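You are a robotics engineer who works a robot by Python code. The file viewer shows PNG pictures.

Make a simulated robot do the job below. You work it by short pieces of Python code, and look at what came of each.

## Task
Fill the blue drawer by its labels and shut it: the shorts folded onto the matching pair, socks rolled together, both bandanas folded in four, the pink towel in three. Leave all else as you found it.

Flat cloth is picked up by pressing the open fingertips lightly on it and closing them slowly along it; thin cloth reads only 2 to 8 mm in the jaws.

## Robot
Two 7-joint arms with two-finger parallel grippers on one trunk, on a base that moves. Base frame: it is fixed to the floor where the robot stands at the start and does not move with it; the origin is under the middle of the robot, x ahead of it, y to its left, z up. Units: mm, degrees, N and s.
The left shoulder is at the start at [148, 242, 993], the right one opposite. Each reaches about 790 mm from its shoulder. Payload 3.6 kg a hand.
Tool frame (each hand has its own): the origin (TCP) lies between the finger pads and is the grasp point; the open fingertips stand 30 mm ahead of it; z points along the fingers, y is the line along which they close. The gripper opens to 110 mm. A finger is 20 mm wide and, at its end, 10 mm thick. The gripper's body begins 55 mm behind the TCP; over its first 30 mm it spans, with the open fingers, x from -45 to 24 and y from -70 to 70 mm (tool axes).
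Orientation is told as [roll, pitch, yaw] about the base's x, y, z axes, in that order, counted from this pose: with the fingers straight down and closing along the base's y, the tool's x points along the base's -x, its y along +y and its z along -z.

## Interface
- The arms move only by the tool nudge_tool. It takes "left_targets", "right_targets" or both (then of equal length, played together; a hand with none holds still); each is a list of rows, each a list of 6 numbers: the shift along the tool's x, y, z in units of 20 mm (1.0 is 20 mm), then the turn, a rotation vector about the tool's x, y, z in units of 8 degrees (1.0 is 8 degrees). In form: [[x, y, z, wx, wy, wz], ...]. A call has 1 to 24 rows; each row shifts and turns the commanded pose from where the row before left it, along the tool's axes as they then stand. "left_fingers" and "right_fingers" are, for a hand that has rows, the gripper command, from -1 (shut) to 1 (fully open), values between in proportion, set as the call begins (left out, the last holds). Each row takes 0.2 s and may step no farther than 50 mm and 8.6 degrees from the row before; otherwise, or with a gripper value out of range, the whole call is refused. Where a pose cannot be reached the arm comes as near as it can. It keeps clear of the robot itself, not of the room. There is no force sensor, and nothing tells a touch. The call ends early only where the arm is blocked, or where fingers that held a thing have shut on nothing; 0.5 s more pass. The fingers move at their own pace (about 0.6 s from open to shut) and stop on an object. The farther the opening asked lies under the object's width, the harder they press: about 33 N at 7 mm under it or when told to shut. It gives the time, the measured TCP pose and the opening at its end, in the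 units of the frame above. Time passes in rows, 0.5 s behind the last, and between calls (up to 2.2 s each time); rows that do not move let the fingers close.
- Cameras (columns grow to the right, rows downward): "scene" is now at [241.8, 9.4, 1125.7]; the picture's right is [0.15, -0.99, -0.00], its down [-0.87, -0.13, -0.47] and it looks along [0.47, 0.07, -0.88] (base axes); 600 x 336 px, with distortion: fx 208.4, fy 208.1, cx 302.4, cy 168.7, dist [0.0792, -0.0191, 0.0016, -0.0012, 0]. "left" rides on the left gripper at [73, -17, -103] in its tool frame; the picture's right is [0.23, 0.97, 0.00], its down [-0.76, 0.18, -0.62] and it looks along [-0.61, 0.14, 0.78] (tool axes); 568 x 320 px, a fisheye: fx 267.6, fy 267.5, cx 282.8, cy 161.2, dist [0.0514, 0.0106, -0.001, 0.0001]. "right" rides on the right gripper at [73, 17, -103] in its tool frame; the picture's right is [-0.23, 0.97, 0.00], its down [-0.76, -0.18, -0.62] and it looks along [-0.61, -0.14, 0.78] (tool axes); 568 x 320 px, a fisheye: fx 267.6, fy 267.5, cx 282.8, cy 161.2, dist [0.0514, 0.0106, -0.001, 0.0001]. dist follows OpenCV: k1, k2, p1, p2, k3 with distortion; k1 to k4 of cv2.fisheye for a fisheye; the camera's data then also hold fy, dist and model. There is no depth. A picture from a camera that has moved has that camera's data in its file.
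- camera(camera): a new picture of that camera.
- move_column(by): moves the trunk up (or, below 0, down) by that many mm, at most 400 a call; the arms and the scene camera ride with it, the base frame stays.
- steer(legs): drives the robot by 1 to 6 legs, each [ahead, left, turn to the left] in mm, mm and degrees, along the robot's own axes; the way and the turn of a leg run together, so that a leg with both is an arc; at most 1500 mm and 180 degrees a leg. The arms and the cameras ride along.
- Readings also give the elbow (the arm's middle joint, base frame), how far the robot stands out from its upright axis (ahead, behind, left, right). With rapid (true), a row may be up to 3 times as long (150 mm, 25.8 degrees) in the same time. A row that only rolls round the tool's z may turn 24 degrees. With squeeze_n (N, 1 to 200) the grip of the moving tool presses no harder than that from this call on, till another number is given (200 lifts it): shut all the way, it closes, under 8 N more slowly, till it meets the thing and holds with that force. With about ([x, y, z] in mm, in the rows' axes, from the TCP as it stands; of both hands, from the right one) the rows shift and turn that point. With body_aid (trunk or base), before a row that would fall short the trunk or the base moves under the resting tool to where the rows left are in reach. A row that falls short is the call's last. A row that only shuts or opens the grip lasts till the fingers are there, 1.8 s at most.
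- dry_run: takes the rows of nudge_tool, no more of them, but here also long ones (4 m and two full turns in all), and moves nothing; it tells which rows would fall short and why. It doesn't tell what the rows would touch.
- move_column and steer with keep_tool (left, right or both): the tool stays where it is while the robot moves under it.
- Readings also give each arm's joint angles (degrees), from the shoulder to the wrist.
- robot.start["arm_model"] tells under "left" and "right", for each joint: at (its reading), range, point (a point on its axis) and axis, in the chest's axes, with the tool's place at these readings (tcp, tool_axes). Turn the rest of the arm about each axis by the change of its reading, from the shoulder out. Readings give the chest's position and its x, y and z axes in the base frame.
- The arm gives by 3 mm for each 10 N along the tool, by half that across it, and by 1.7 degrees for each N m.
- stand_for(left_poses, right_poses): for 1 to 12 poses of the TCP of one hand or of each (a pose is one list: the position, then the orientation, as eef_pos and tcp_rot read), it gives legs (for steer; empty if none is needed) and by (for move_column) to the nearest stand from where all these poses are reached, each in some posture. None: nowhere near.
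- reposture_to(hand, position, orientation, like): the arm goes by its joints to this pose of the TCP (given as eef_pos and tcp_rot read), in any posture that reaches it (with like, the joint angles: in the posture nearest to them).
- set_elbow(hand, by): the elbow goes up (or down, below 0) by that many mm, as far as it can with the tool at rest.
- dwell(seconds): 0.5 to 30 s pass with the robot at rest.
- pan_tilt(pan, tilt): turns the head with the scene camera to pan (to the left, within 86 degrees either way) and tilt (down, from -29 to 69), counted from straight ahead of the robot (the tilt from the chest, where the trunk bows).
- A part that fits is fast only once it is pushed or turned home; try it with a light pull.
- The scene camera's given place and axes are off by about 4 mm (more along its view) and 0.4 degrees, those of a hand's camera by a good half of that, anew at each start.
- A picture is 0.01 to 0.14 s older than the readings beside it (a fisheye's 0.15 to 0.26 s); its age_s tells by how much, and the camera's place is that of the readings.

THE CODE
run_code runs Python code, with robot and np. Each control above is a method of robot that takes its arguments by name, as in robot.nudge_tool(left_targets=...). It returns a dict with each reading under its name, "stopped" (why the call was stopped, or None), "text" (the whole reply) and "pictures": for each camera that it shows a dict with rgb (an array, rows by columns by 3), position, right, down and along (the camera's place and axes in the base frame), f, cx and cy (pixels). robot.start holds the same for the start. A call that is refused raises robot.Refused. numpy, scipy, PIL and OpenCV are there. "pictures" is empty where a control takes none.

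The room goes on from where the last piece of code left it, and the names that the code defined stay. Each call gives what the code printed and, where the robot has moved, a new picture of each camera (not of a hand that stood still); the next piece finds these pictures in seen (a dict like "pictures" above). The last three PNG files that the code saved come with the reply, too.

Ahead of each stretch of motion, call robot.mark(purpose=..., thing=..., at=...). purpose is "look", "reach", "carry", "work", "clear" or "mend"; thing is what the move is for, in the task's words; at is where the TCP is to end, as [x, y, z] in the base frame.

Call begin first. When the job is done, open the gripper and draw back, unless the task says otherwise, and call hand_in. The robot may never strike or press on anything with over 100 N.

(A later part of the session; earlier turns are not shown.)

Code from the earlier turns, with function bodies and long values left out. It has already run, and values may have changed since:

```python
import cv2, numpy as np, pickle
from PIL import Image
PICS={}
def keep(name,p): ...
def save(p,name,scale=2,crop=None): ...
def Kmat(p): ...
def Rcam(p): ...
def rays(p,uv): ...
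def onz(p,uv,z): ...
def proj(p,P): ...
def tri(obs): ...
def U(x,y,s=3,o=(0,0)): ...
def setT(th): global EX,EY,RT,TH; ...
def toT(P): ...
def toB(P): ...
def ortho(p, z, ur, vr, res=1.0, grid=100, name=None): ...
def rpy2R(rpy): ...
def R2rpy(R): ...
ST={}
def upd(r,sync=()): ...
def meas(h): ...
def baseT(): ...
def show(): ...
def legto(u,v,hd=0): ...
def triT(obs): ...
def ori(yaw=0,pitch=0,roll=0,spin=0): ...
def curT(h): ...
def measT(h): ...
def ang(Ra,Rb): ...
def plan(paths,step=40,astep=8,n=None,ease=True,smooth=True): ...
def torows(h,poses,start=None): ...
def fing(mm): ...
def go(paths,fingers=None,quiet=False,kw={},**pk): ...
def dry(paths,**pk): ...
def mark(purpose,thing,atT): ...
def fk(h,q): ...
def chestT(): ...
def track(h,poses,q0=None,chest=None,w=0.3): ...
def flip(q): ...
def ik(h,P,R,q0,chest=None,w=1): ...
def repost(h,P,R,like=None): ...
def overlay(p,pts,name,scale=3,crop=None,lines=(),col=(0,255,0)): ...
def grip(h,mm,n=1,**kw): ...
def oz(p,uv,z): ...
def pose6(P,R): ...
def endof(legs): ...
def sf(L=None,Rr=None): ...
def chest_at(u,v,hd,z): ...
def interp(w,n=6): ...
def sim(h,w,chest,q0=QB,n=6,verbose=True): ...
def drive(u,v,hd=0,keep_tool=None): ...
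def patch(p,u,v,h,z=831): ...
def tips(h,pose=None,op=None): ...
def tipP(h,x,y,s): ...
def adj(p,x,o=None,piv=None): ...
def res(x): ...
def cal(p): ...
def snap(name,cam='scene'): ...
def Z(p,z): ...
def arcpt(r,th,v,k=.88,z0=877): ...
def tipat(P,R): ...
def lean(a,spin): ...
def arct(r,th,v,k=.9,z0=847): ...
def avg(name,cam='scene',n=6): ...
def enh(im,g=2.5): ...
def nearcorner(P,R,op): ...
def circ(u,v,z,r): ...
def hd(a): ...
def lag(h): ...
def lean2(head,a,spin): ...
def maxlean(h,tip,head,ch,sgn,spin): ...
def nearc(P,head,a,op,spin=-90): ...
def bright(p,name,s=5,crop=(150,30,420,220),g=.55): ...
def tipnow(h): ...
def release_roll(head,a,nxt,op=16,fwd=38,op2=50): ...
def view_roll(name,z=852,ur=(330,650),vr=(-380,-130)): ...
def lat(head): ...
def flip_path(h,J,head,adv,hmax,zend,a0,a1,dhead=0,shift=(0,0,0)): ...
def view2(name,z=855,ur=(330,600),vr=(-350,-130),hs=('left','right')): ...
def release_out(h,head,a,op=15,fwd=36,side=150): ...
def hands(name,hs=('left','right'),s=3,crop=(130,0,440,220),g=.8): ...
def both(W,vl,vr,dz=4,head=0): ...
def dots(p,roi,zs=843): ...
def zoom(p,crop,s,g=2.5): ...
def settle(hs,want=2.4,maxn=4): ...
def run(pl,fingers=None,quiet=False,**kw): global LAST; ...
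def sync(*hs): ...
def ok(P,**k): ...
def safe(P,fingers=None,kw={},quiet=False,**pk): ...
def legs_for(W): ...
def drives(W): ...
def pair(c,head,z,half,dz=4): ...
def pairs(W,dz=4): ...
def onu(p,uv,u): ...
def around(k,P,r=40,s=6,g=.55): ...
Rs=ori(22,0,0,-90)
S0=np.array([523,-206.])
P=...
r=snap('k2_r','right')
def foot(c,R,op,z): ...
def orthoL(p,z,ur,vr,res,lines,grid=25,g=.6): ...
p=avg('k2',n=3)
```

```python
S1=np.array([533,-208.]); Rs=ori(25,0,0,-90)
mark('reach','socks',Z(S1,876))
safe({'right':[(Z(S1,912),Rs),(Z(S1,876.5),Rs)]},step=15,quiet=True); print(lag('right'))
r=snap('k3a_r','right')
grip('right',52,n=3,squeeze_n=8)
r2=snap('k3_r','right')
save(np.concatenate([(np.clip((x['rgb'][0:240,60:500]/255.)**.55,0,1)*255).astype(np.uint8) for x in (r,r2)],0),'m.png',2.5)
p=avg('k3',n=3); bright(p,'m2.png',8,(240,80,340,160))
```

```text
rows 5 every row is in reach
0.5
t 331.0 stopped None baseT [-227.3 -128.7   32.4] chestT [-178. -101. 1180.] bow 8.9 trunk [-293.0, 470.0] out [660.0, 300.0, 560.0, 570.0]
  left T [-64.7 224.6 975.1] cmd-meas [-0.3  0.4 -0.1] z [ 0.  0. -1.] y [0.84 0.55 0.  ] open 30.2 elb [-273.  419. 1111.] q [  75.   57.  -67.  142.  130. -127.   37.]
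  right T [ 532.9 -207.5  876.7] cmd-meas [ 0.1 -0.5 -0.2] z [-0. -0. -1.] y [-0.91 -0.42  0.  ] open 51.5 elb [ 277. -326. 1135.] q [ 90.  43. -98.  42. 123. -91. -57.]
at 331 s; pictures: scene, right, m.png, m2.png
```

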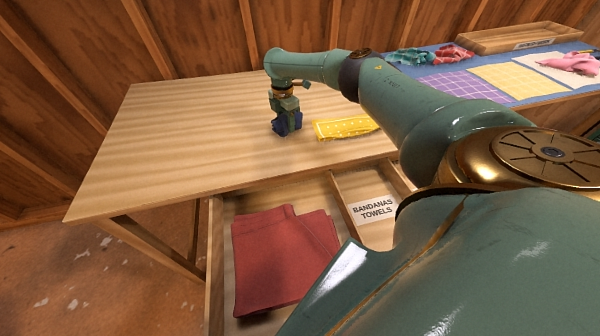

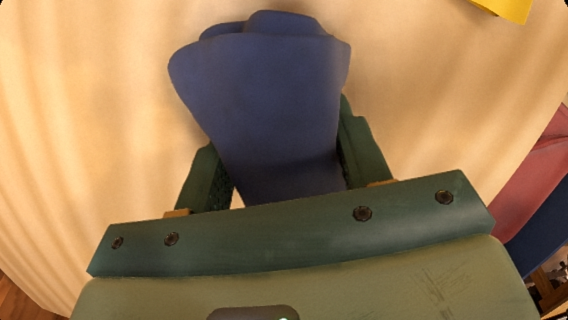

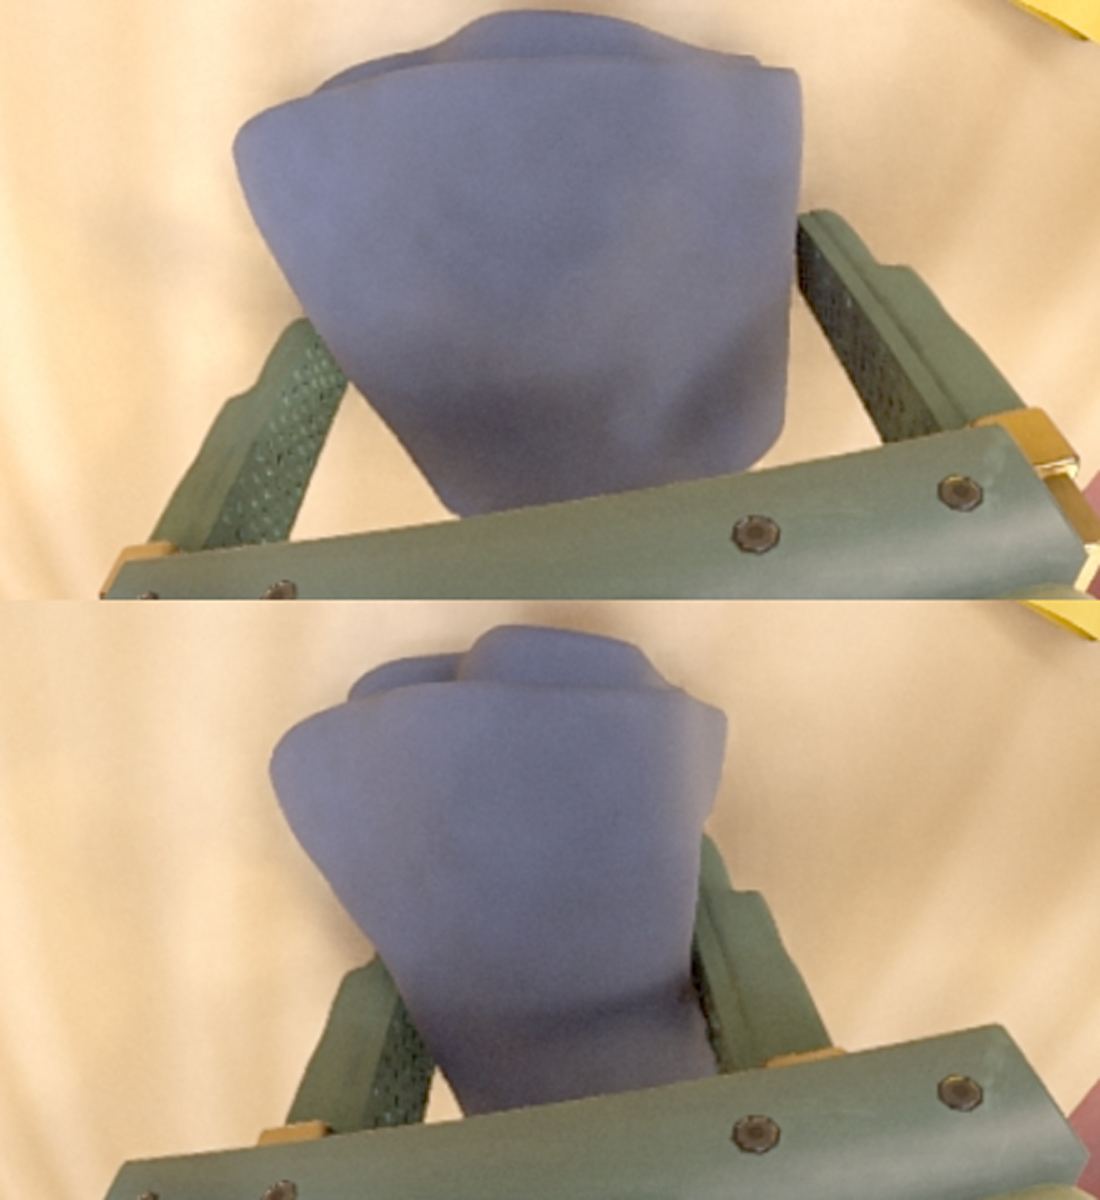

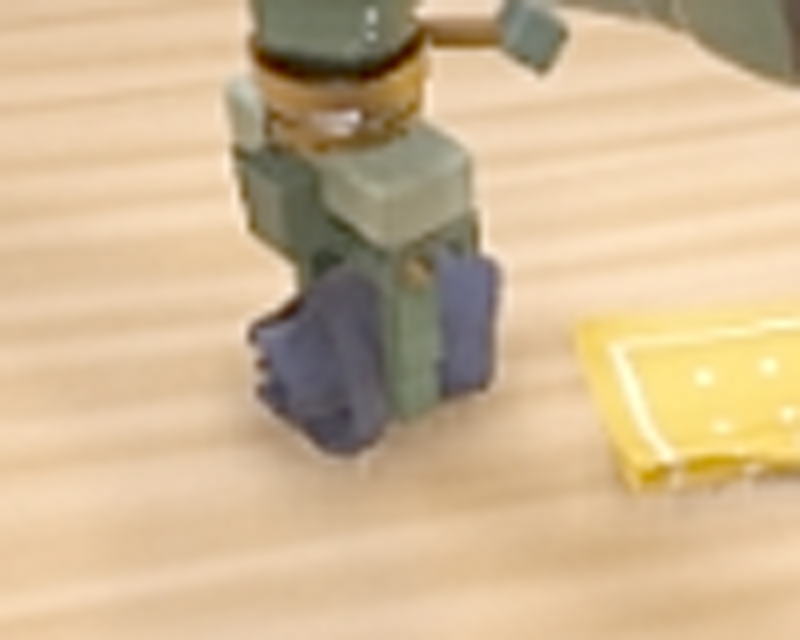

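```python
grip('right',38,n=2,squeeze_n=6,quiet=True); print(ST['right_opening'])
mark('carry','socks',(215,-646,728))
safe({'right':[(Z(S1-[8,4],915),Rs)]},step=15)
r2=snap('k4_r','right'); bright(r2,'m.png',2.5,(60,0,500,240))
p=avg('k4',n=3); bright(p,'m2.png',8,(240,70,340,160))
```

```text
36.4
rows 4 every row is in reach
t 334.1 stopped None baseT [-227.3 -128.7   32.4] chestT [-178. -101. 1180.] bow 8.9 trunk [-293.0, 470.0] out [650.0, 300.0, 560.0, 570.0]
  left T [-64.7 224.6 975.1] cmd-meas [-0.3  0.4 -0.1] z [ 0.  0. -1.] y [0.84 0.55 0.  ] open 30.2 elb [-273.  419. 1111.] q [  75.   57.  -67.  142.  130. -127.   37.]
  right T [ 525.3 -211.5  915.2] cmd-meas [-0.3 -0.5 -0.2] z [-0.  0. -1.] y [-0.91 -0.42  0.  ] open 36.4 elb [ 276. -350. 1155.] q [ 94.  48. -98.  51. 124. -96. -51.]
at 335 s; pictures: scene, right, m.png, m2.png
```

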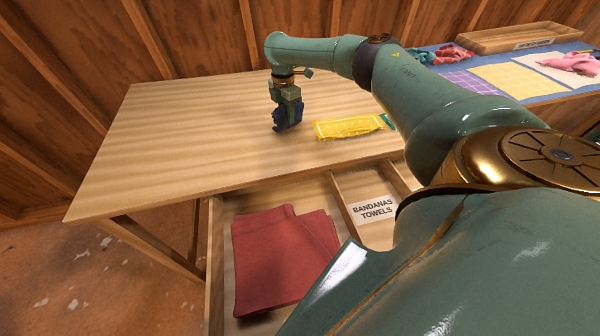

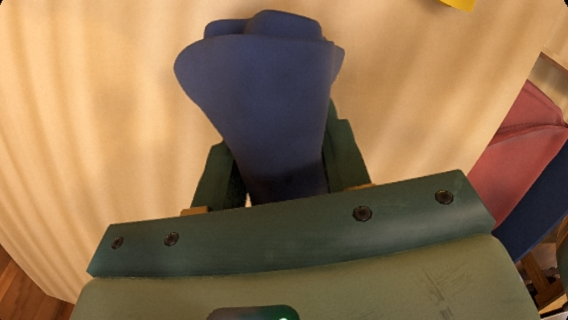

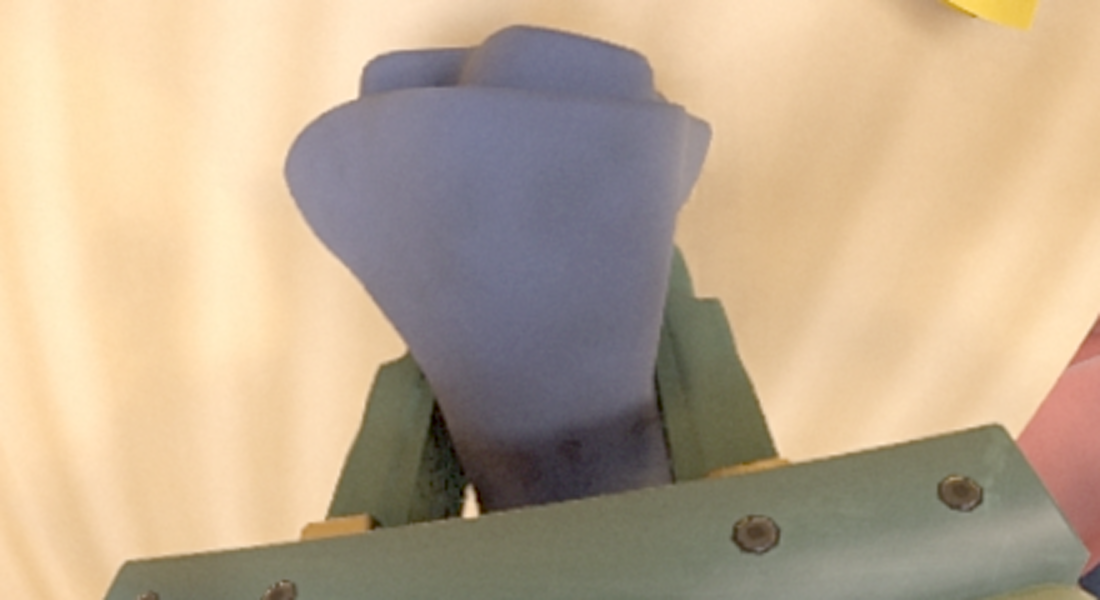

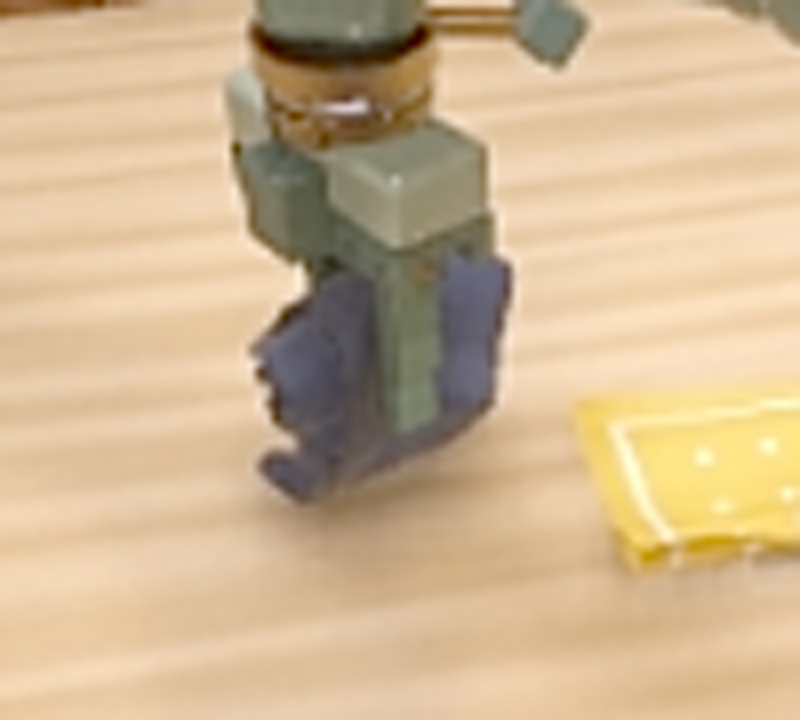

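```python
R0_=ori(0,0,0,-90)
P={'right':[((490,-240,960),ori(22,0,0,-90)),((360,-450,965),ori(10,0,0,-90)),((250,-620,940),R0_),((238,-646,860),R0_),((236,-646,790),R0_)]}
o=sim('right',[curT('right')]+P['right']+[((165,-646,734),ori(0,15,0,-90))],chestT(),q0=ST['right_joint angles'])
safe(P,{'right':32},kw={'squeeze_n':6},step=35)
r2=snap('k5_r','right'); bright(r2,'m.png',2,(0,0,568,320))
```

```text
right [  84.   48.  -74.   51.  112. -106.  -47.] err 0.0 0.0 elb [ 272. -351. 1124.]
    right [  85.   59.  -73.   70.  119. -113.  -33.] err 0.0 0.0 elb [ 257. -411. 1141.]
    right [ 74. 103. -75. 102. 123. -96. -39.] err 0.0 0.0 elb [ 104. -576. 1202.]
    right [ 78. 127. -94.  99. 123. -80. -65.] err 0.0 0.0 elb [ -20. -602. 1233.]
    right [  84.  123. -111.   92.  117.  -67.  -74.] err 0.0 0.0 elb [  -4. -605. 1204.]
    right [  87.  115. -126.   85.  117.  -51.  -81.] err 0.0 0.0 elb [  34. -601. 1183.]
    right [  77.  102. -140.   79.  133.  -45.  -90.] err 0.0 0.0 elb [  93. -582. 1172.]
rows 21 every row is in reach
t 342.0 stopped None baseT [-227.3 -128.7   32.4] chestT [-178. -101. 1179.] bow 8.9 trunk [-293.0, 470.0] out [380.0, 300.0, 560.0, 760.0]
  left T [-65.4 224.7 975.2] cmd-meas [ 0.4  0.3 -0.2] z [ 0.  0. -1.] y [0.84 0.55 0.  ] open 30.2 elb [-273.  418. 1106.] q [  74.   57.  -65.  142.  130. -128.   38.]
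  right T [ 235.5 -646.1  789.4] cmd-meas [0.5 0.1 0.6] z [ 0.  0. -1.] y [-1. -0. -0.] open 32.0 elb [ -37. -586. 1061.] q [ 129.  133. -127.   85.   97.  -90.  -71.]
at 342 s; pictures: scene, right, m.png
```

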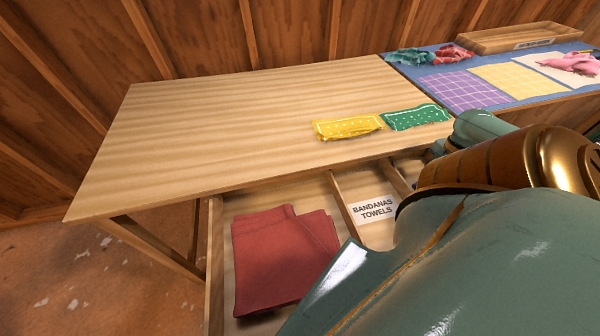

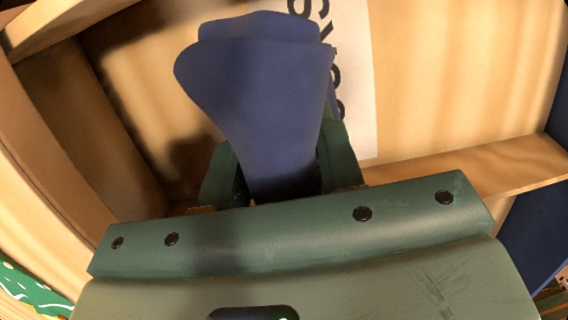

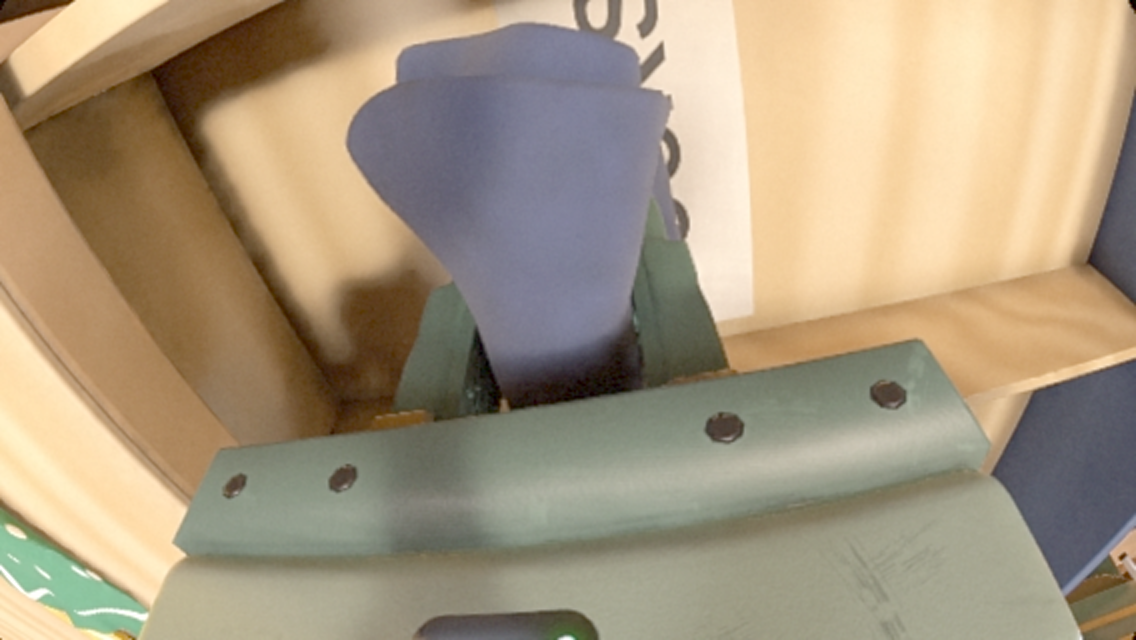

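```python
V=-646
P={'right':[((228,V,776),ori(0,-14,0,-90)),((195,V,758),ori(0,-12,0,-90)),((165,V,743),ori(0,-3,0,-90)),((152,V,736),ori(0,8,0,-90))]}
safe(P,step=15,astep=5)
r2=snap('k6_r','right'); bright(r2,'m.png',2,(0,0,568,320))
```

```text
rows 11 every row is in reach
t 345.0 stopped None baseT [-227.3 -128.7   32.4] chestT [-179. -101. 1182.] bow 8.8 trunk [-293.0, 470.0] out [380.0, 300.0, 560.0, 720.0]
  left T [-65.5 225.1 975.2] cmd-meas [ 0.5 -0.1 -0.2] z [ 0.  0. -1.] y [0.84 0.55 0.  ] open 30.2 elb [-273.  417. 1106.] q [  73.   57.  -65.  142.  130. -129.   38.]
  right T [ 152.9 -646.   737.4] cmd-meas [-0.9 -0.  -1.4] z [-0.14  0.   -0.99] y [-0.99  0.    0.14] open 32.0 elb [ -44. -599. 1104.] q [ 115.  130. -140.   85.   99.  -71.  -75.]
at 345 s; pictures: scene, right, m.png
```

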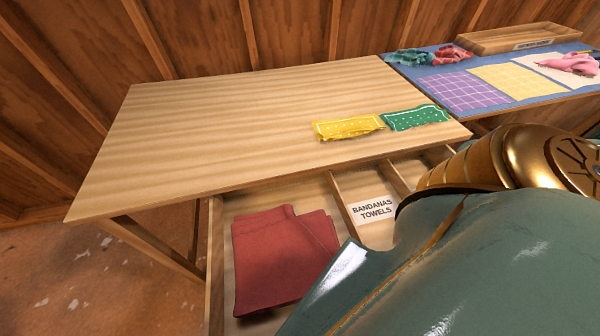

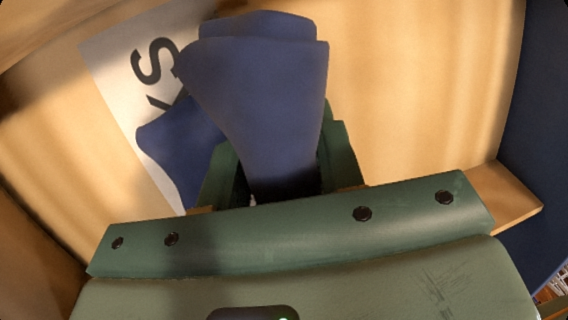

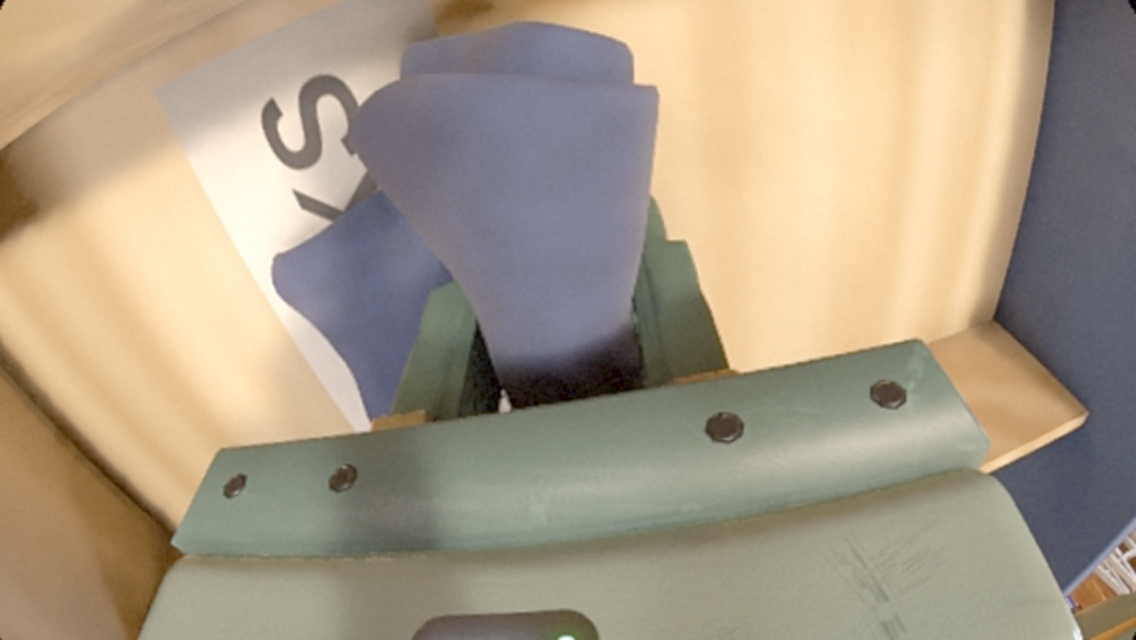

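```python
a,b=PICS['k5_r'],PICS['k6_r']
print(triT([(a,U(753,315,2)),(b,U(753,315,2))]) if 0 else '')
for z in (685,695,705):
    print(z,'label far-right corner',oz(b,[U(157,92,2)],z),'tail',oz(b,[U(273,262,2),U(368,415,2),U(380,192,2)],z).tolist(),'front wall foot',oz(b,[U(997,320,2)],z),oz(a,[U(1087,263,2)],z))
print(triT([(a,U(1087,263,2)),(b,U(997,320,2))]), triT([(a,U(1136,325,2)),(b,U(1087,415,2))]))
```

```text
685 label far-right corner [[ 253.1 -723.5  685. ]] tail [[244.9, -657.2, 685.0], [245.5, -580.1, 685.0], [199.4, -667.7, 685.0]] front wall foot [[ -67.6 -524.6  685. ]] [[ -61.7 -532.9  685. ]]
695 label far-right corner [[ 246.5 -723.2  695. ]] tail [[238.8, -661.2, 695.0], [239.4, -589.0, 695.0], [196.2, -671.0, 695.0]] front wall foot [[ -53.8 -537.   695. ]] [[ -48.2 -542.   695. ]]
705 label far-right corner [[ 239.9 -723.   705. ]] tail [[232.7, -665.1, 705.0], [233.3, -597.9, 705.0], [193.0, -674.3, 705.0]] front wall foot [[ -39.9 -549.4  705. ]] [[ -34.8 -551.   705. ]]
(array([ -40.6, -547.8,  702.6]), [1.5, 1.5]) (array([  -0.8, -574.4,  776.4]), [7.7, 7.7])
at 345 s; pictures: none, as the robot has not moved
```

```python
mark('clear','socks',(190,-646,860))
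def nf(u,z,a,op):   # near fingertip's inner edge at (u,z)
    R=ori(0,a,0,-90); return (np.array([u,V,z])-30*R[:,2]-op/2*R[:,1],R)
p0,R_=curT('right'); n0=p0+30*R_[:,2]+16*R_[:,1]; print(n0)
safe({'right':[nf(n0[0]+8,n0[2]+5,12,60)]},{'right':60},n=4,ease=False,kw={'squeeze_n':12})
r2=snap('k7_r','right'); bright(r2,'m.png',2,(0,0,568,320))
```

```text
[ 131.981 -646.     708.519]
rows 4 every row is in reach
t 346.4 stopped None baseT [-227.3 -128.7   32.4] chestT [-179. -101. 1182.] bow 8.7 trunk [-293.0, 470.0] out [380.0, 300.0, 560.0, 740.0]
  left T [-66.4 225.3 974.9] cmd-meas [ 1.4 -0.3  0.1] z [ 0. -0. -1.] y [0.84 0.55 0.  ] open 30.2 elb [-274.  417. 1106.] q [  73.   57.  -65.  142.  130. -129.   38.]
  right T [ 174.7 -645.7  740.8] cmd-meas [ 0.8 -0.3 -4.2] z [-0.2   0.   -0.98] y [-0.98 -0.    0.2 ] open 59.0 elb [ -10. -599. 1104.] q [ 118.  124. -142.   80.  104.  -76.  -73.]
at 347 s; pictures: scene, right, m.png
```

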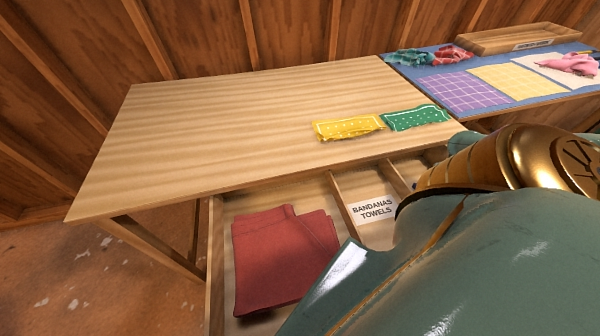

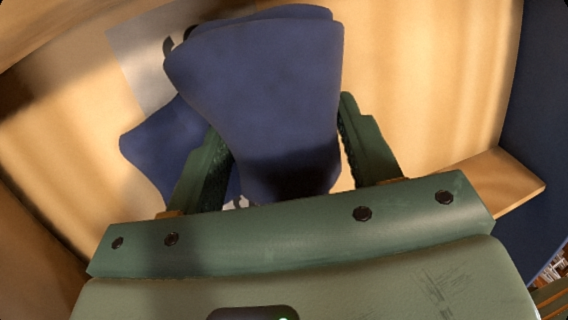

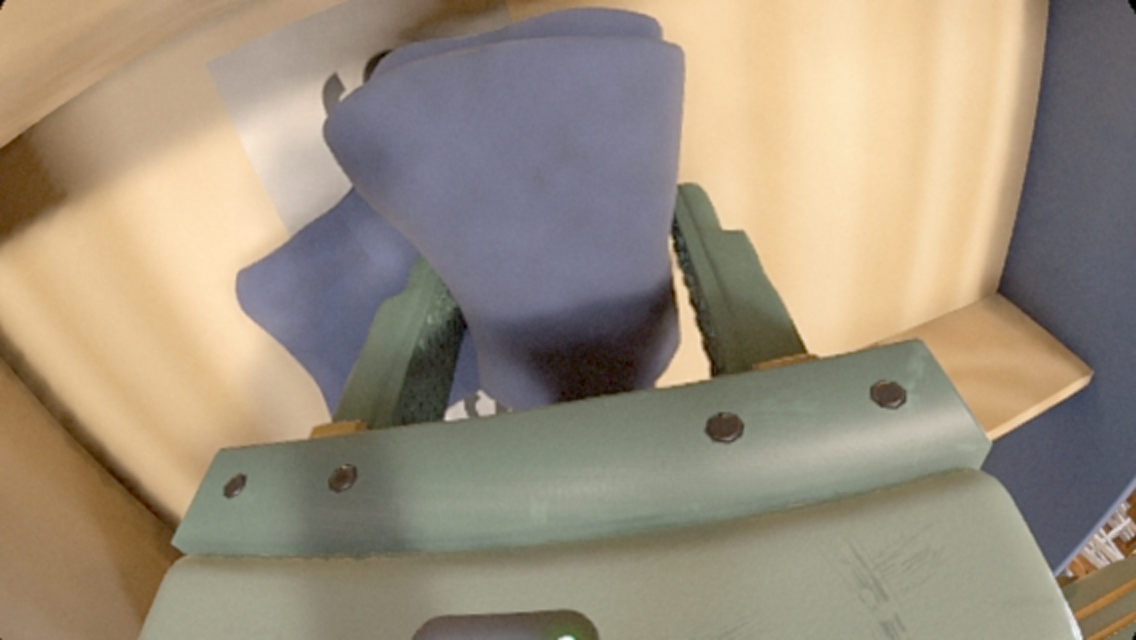

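```python
b=PICS['k7_r']; print(oz(b,[U(238,285,2),U(333,418,2),U(355,188,2)],701))
safe({'right':[nf(n0[0]+9,724,6,62)]},quiet=True)
safe({'right':[nf(n0[0]+18,730,6,104)]},{'right':104},n=4,ease=False,kw={'squeeze_n':20})
r2=snap('k8_r','right'); bright(r2,'m.png',2,(0,0,568,320))
```

```text
[[ 268.5 -661.2  701. ]
 [ 267.1 -599.2  701. ]
 [ 220.2 -676.2  701. ]]
rows 1 every row is in reach
rows 4 every row is in reach
t 348.6 stopped None baseT [-227.3 -128.7   32.4] chestT [-177. -101. 1176.] bow 9.1 trunk [-293.0, 470.0] out [380.0, 300.0, 560.0, 750.0]
  left T [-65.  224.8 975.3] cmd-meas [ 0.   0.2 -0.3] z [ 0.  0. -1.] y [0.84 0.55 0.  ] open 30.2 elb [-272.  418. 1104.] q [  74.   57.  -65.  142.  131. -129.   39.]
  right T [ 204.8 -646.1  753.7] cmd-meas [0.1 0.1 0.7] z [-0.1  -0.   -0.99] y [-0.99 -0.    0.1 ] open 103.7 elb [ -11. -600. 1105.] q [ 116.  125. -137.   82.  104.  -73.  -74.]
at 349 s; pictures: scene, right, m.png
```

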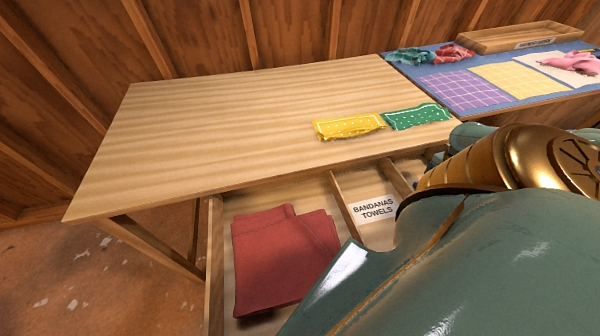

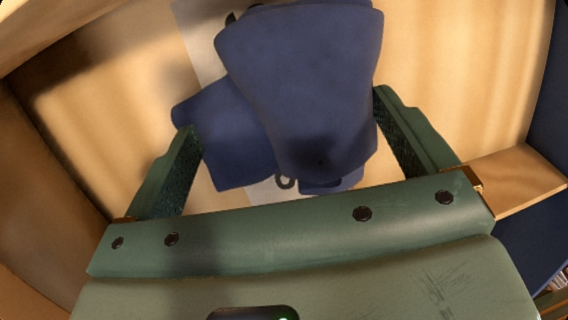

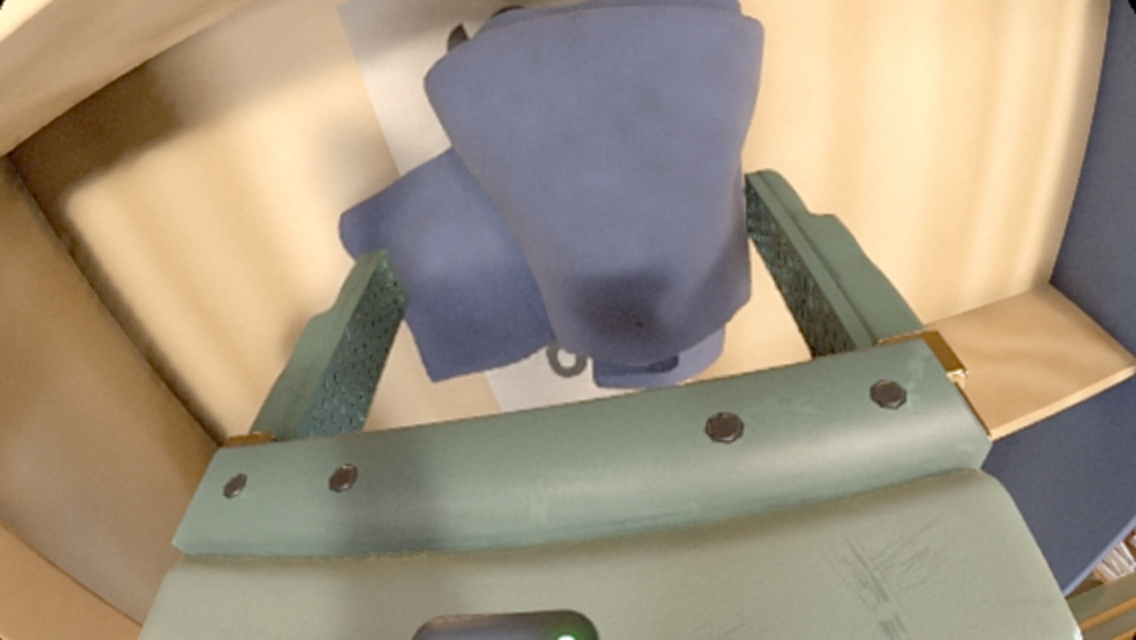

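```python
mark('work','socks',(235,-646,795))
safe({'right':[nf(168,738,-6,104),nf(195,747,-15,104)]},step=12,astep=5)
r2=snap('k9_r','right'); bright(r2,'m.png',2,(0,0,568,320))
```

```text
rows 6 every row is in reach
t 351.0 stopped None baseT [-227.3 -128.7   32.4] chestT [-178. -102. 1181.] bow 8.8 trunk [-293.0, 470.0] out [380.0, 300.0, 560.0, 740.0]
  left T [-65.3 224.7 975.3] cmd-meas [ 0.3  0.3 -0.3] z [ 0.  0. -1.] y [0.84 0.55 0.  ] open 30.2 elb [-273.  417. 1106.] q [  73.   57.  -65.  142.  130. -129.   38.]
  right T [ 238.  -644.9  788.4] cmd-meas [-0.6 -1.1  1. ] z [ 0.26 -0.   -0.97] y [-0.97 -0.   -0.26] open 103.7 elb [ -69. -594. 1092.] q [ 118.  136. -128.   91.   92.  -61.  -80.]
at 351 s; pictures: scene, right, m.png
```

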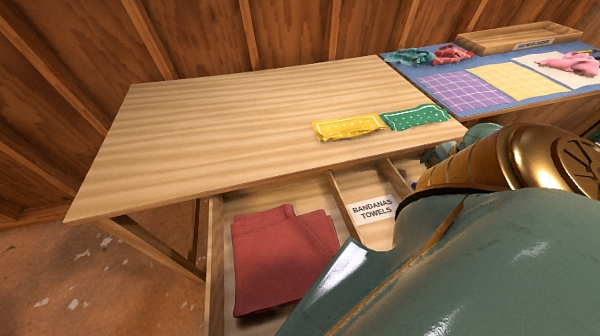

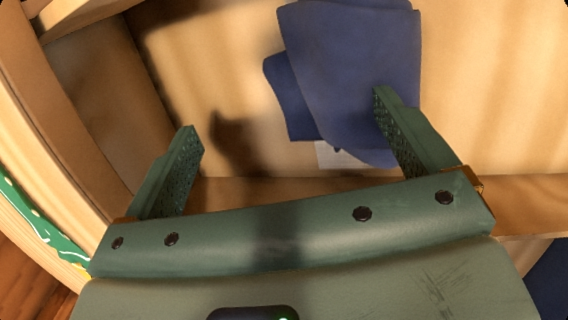

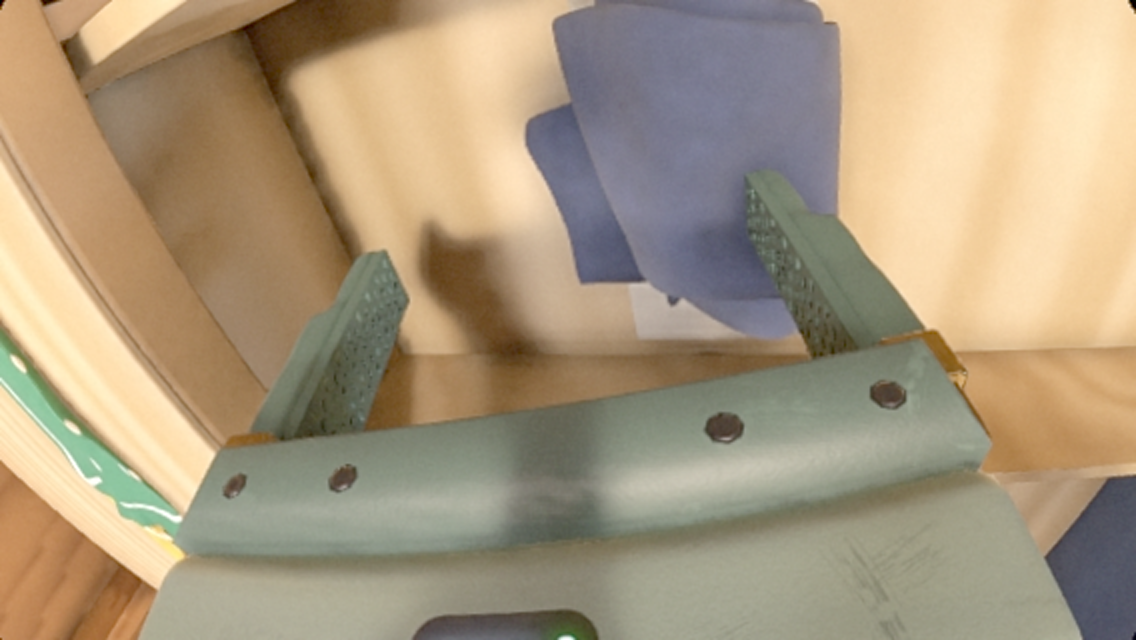

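```python
safe({'right':[nf(238,743,-22,58)]},{'right':58},n=4,ease=False,kw={'squeeze_n':6})
r2=snap('k10_r','right'); bright(r2,'m.png',2,(0,0,568,320))
```

```text
rows 4 every row is in reach
t 355.0 stopped None baseT [-227.3 -128.7   32.4] chestT [-179. -102. 1181.] bow 8.8 trunk [-293.0, 470.0] out [380.0, 300.0, 560.0, 750.0]
  left T [-65.6 224.7 975.3] cmd-meas [ 0.6  0.3 -0.3] z [ 0.  0. -1.] y [0.84 0.55 0.  ] open 30.2 elb [-273.  417. 1106.] q [  73.   57.  -65.  142.  130. -129.   38.]
  right T [ 253.6 -645.6  780.5] cmd-meas [ 0.1 -0.4  1.2] z [ 0.37 -0.   -0.93] y [-0.93 -0.   -0.37] open 84.6 elb [ -76. -587. 1075.] q [ 122.  138. -129.   90.   89.  -53.  -85.]
at 355 s; pictures: scene, right, m.png
```

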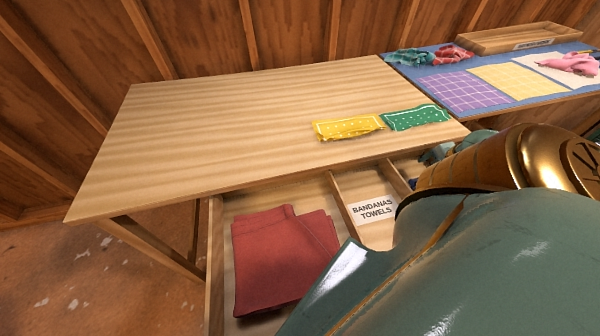

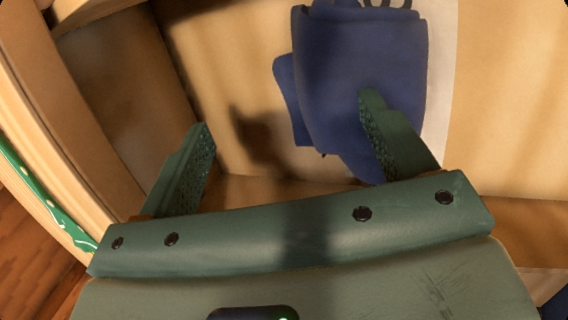

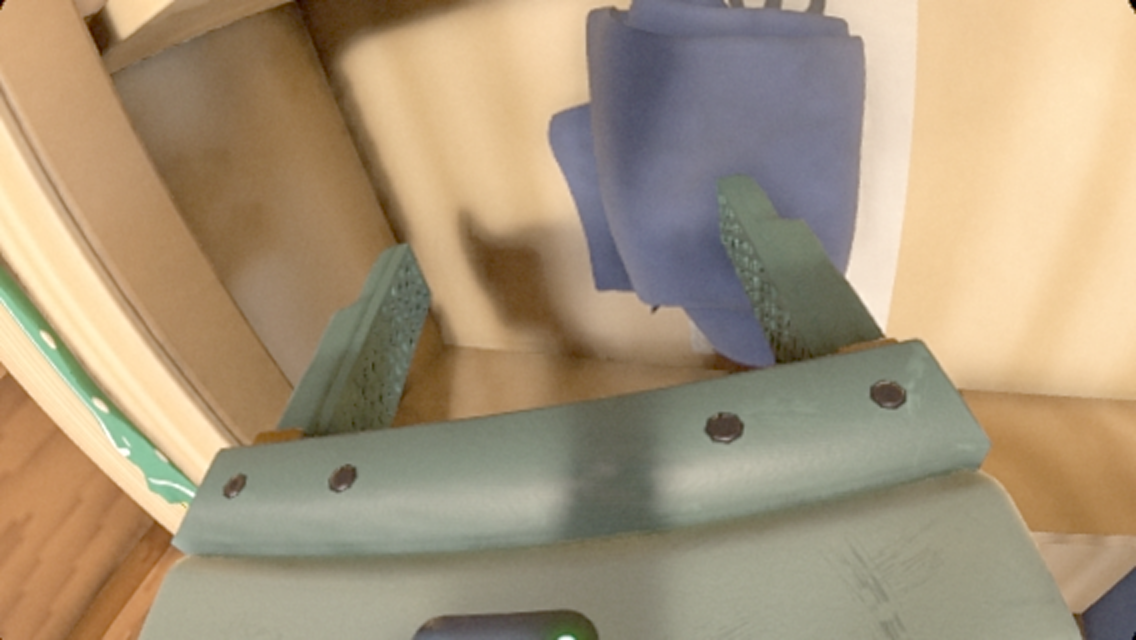

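```python
r=upd(robot.camera(camera='right')); print(ST['right_opening'],ST['time'])
r2=snap('k11_r','right'); bright(r2,'m.png',2,(0,0,568,320))
save(np.concatenate([orthoL(r2,z,(130,330),(-740,-540),.4,[]) for z in (703,730)],1),'o1.png',1)
```

```text
84.6 355.0
at 358 s; pictures: m.png, o1.png
```

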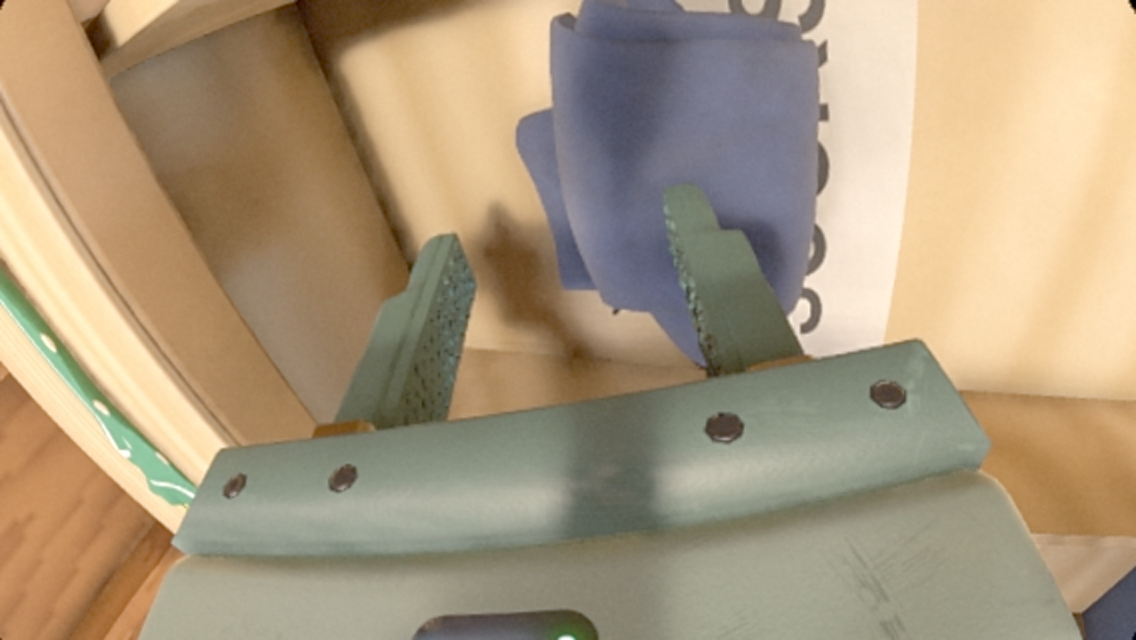

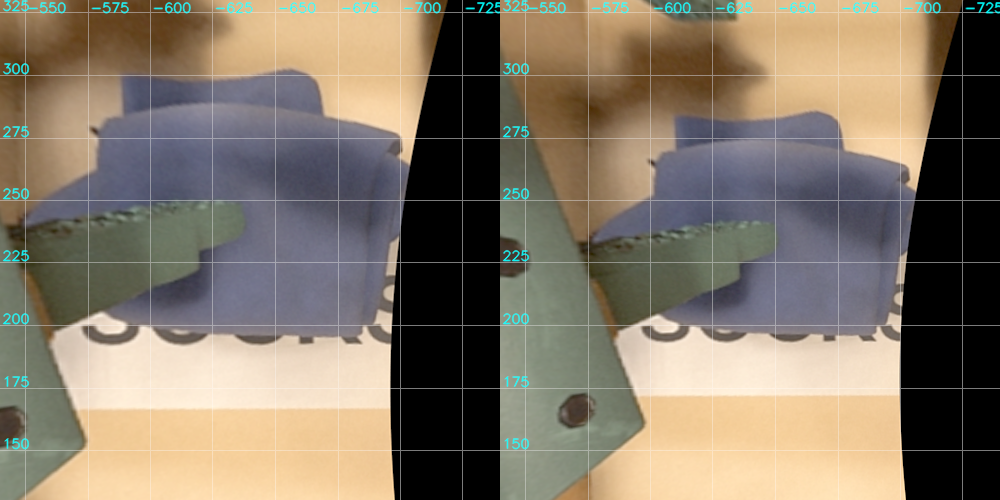

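```python
mark('clear','socks',(235,-640,830))
p0,R_=curT('right')
safe({'right':[(p0+[0,0,14],R_),(p0+[-14,4,55],ori(0,-15,0,-90))]},step=20,kw={'squeeze_n':200})
r2=snap('k12_r','right'); bright(r2,'m.png',2,(0,0,568,320))
save(np.concatenate([orthoL(r2,z,(130,330),(-740,-540),.4,[]) for z in (703,730)],1),'o1.png',1)
```

```text
rows 4 every row is in reach
t 359.0 stopped None baseT [-227.3 -128.7   32.4] chestT [-178. -102. 1181.] bow 8.8 trunk [-293.0, 470.0] out [380.0, 300.0, 560.0, 740.0]
  left T [-65.3 224.6 975.3] cmd-meas [ 0.3  0.4 -0.3] z [ 0.  0. -1.] y [0.84 0.55 0.  ] open 30.2 elb [-273.  417. 1106.] q [  73.   57.  -65.  142.  130. -129.   38.]
  right T [ 240.2 -641.4  835.3] cmd-meas [-0.6 -0.6  1.4] z [ 0.26  0.   -0.97] y [-0.97 -0.   -0.26] open 57.6 elb [ -76. -600. 1125.] q [ 110.  136. -119.   97.   97.  -64.  -76.]
at 359 s; pictures: scene, right, m.png, o1.png
```

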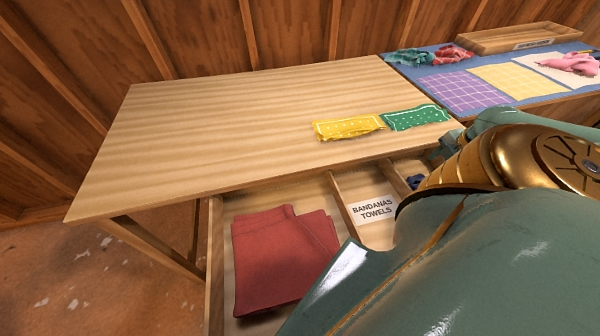

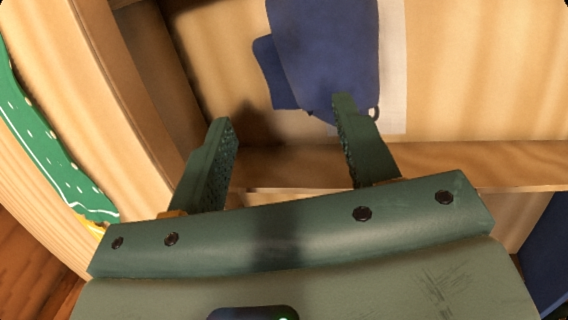

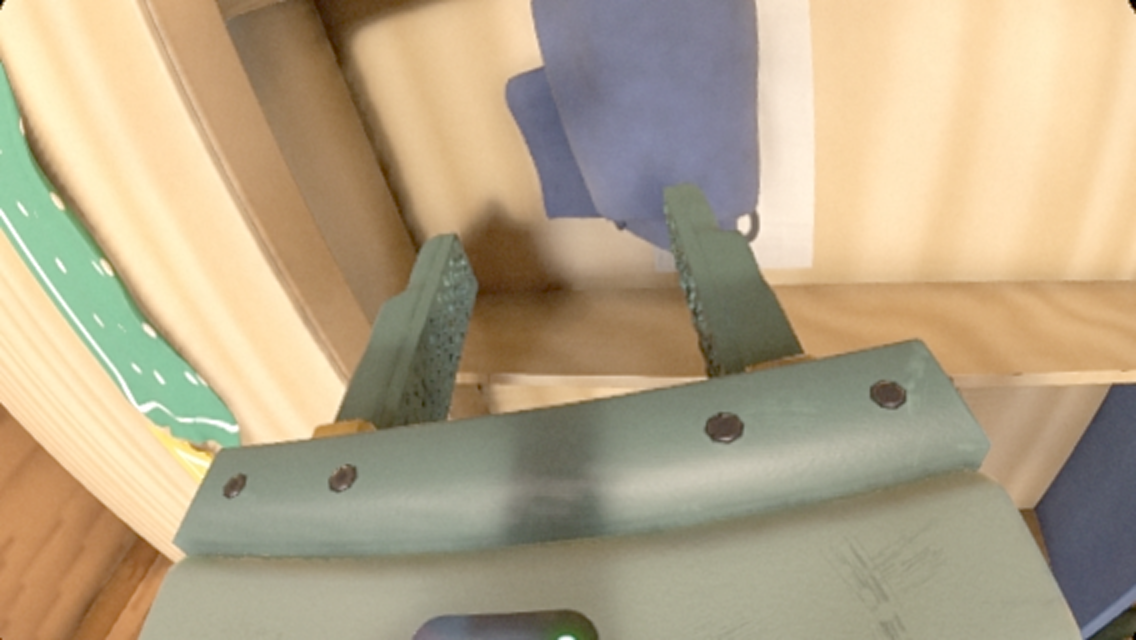

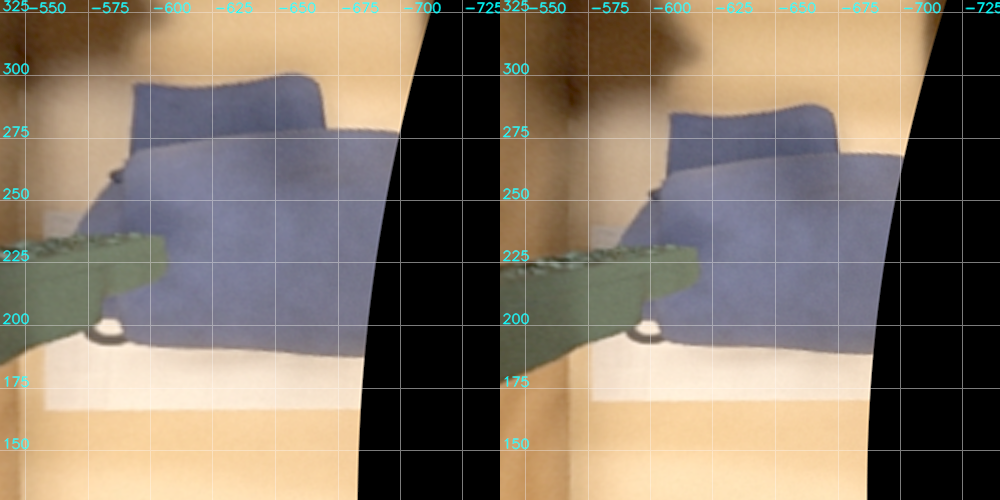

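```python
p=avg('k13',n=6)
save(np.concatenate([orthoL(PICS[k],844,(380,580),(-850,-270),.5,[],g=1) for k in ('k13','j14','s100')],0),'o1.png',1)
```

```text
at 360 s; pictures: o1.png
```

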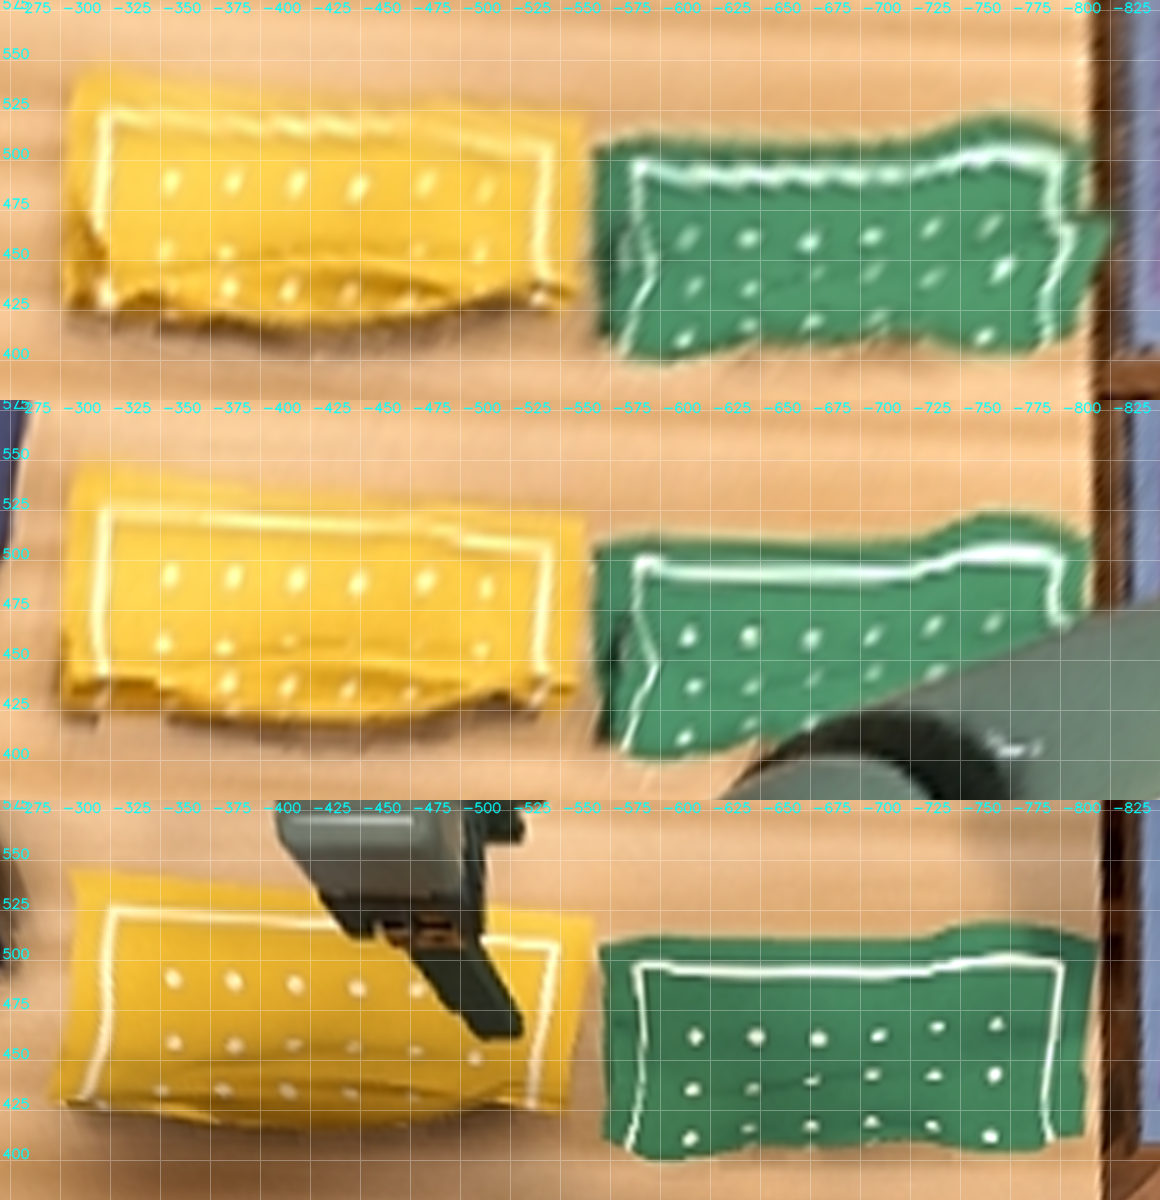

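```python
Y0=np.array([478,-432.]); Ry=ori(-95,0,0,-90)
mark('reach','yellow bandana',Z(Y0,873))
P={'right':[((255,-620,905),ori(-15,-8,0,-90)),((400,-500,935),ori(-65,0,0,-90)),(Z(Y0,905),Ry)]}
lay=[(Z(Y0,875),Ry),(Z(Y0,1000),Ry),((330,-455,1000),ori(-160,0,0,-90)),tipat((300,-464,800),lean(-10,90)),tipat((205,-464,706),lean(-50,90))]
o=sim('right',[curT('right')]+P['right']+lay,chestT(),q0=ST['right_joint angles'])
safe(P,{'right':62})
r2=snap('k14_r','right'); bright(r2,'m.png',2,(0,0,568,320),1)
save(orthoL(r2,844,(390,570),(-600,-270),.3,foot(Y0,Ry,62,844),g=1),'o1.png',1)
```

```text
right [  89.  128. -119.   97.  104.  -44.  -80.] err 0.0 0.0 elb [ -39. -608. 1194.]
    right [ 70. 127. -99. 103. 113. -55. -55.] err 0.0 0.0 elb [ -11. -598. 1254.]
    right [ 53.  99. -62.  85. 124. -87.  19.] err 0.0 0.0 elb [ 129. -562. 1206.]
    right [  59.   77.  -54.   66.  114. -101.   56.] err 0.0 0.0 elb [ 199. -501. 1130.]
    right [ 55.  75. -53.  64. 112. -96.  53.] err 0.0 0.0 elb [ 201. -496. 1118.]
    right [  70.   78.  -51.   69.  123. -122.   67.] err 0.0 0.0 elb [ 200. -504. 1154.]
    right [ 57. 112. -60. 109. 128. -91. 129.] err 0.0 0.0 elb [  76. -580. 1252.]
    right [ 50. 107. -88. 114.  83. -43. 152.] err 0.0 0.0 elb [  98. -576. 1227.]
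    right [ 123.  145. -145.  123.  -26.  -27.  170.] err 196.6 26.9 elb [-110. -573. 1057.]
rows 14 every row is in reach
t 363.5 stopped None baseT [-227.3 -128.7   32.4] chestT [-178. -101. 1180.] bow 8.9 trunk [-293.0, 470.0] out [480.0, 300.0, 560.0, 690.0]
  left T [-65.2 224.8 975.2] cmd-meas [ 0.2  0.2 -0.2] z [ 0.  0. -1.] y [0.84 0.55 0.  ] open 30.2 elb [-273.  418. 1105.] q [  73.   57.  -65.  142.  130. -129.   38.]
  right T [ 477.5 -431.4  904.6] cmd-meas [ 0.5 -0.6  0.4] z [-0. -0. -1.] y [ 0.08  1.   -0.  ] open 61.6 elb [ 203. -501. 1151.] q [ 79.  79. -82.  66. 119. -94.  53.]
at 364 s; pictures: scene, right, m.png, o1.png
```

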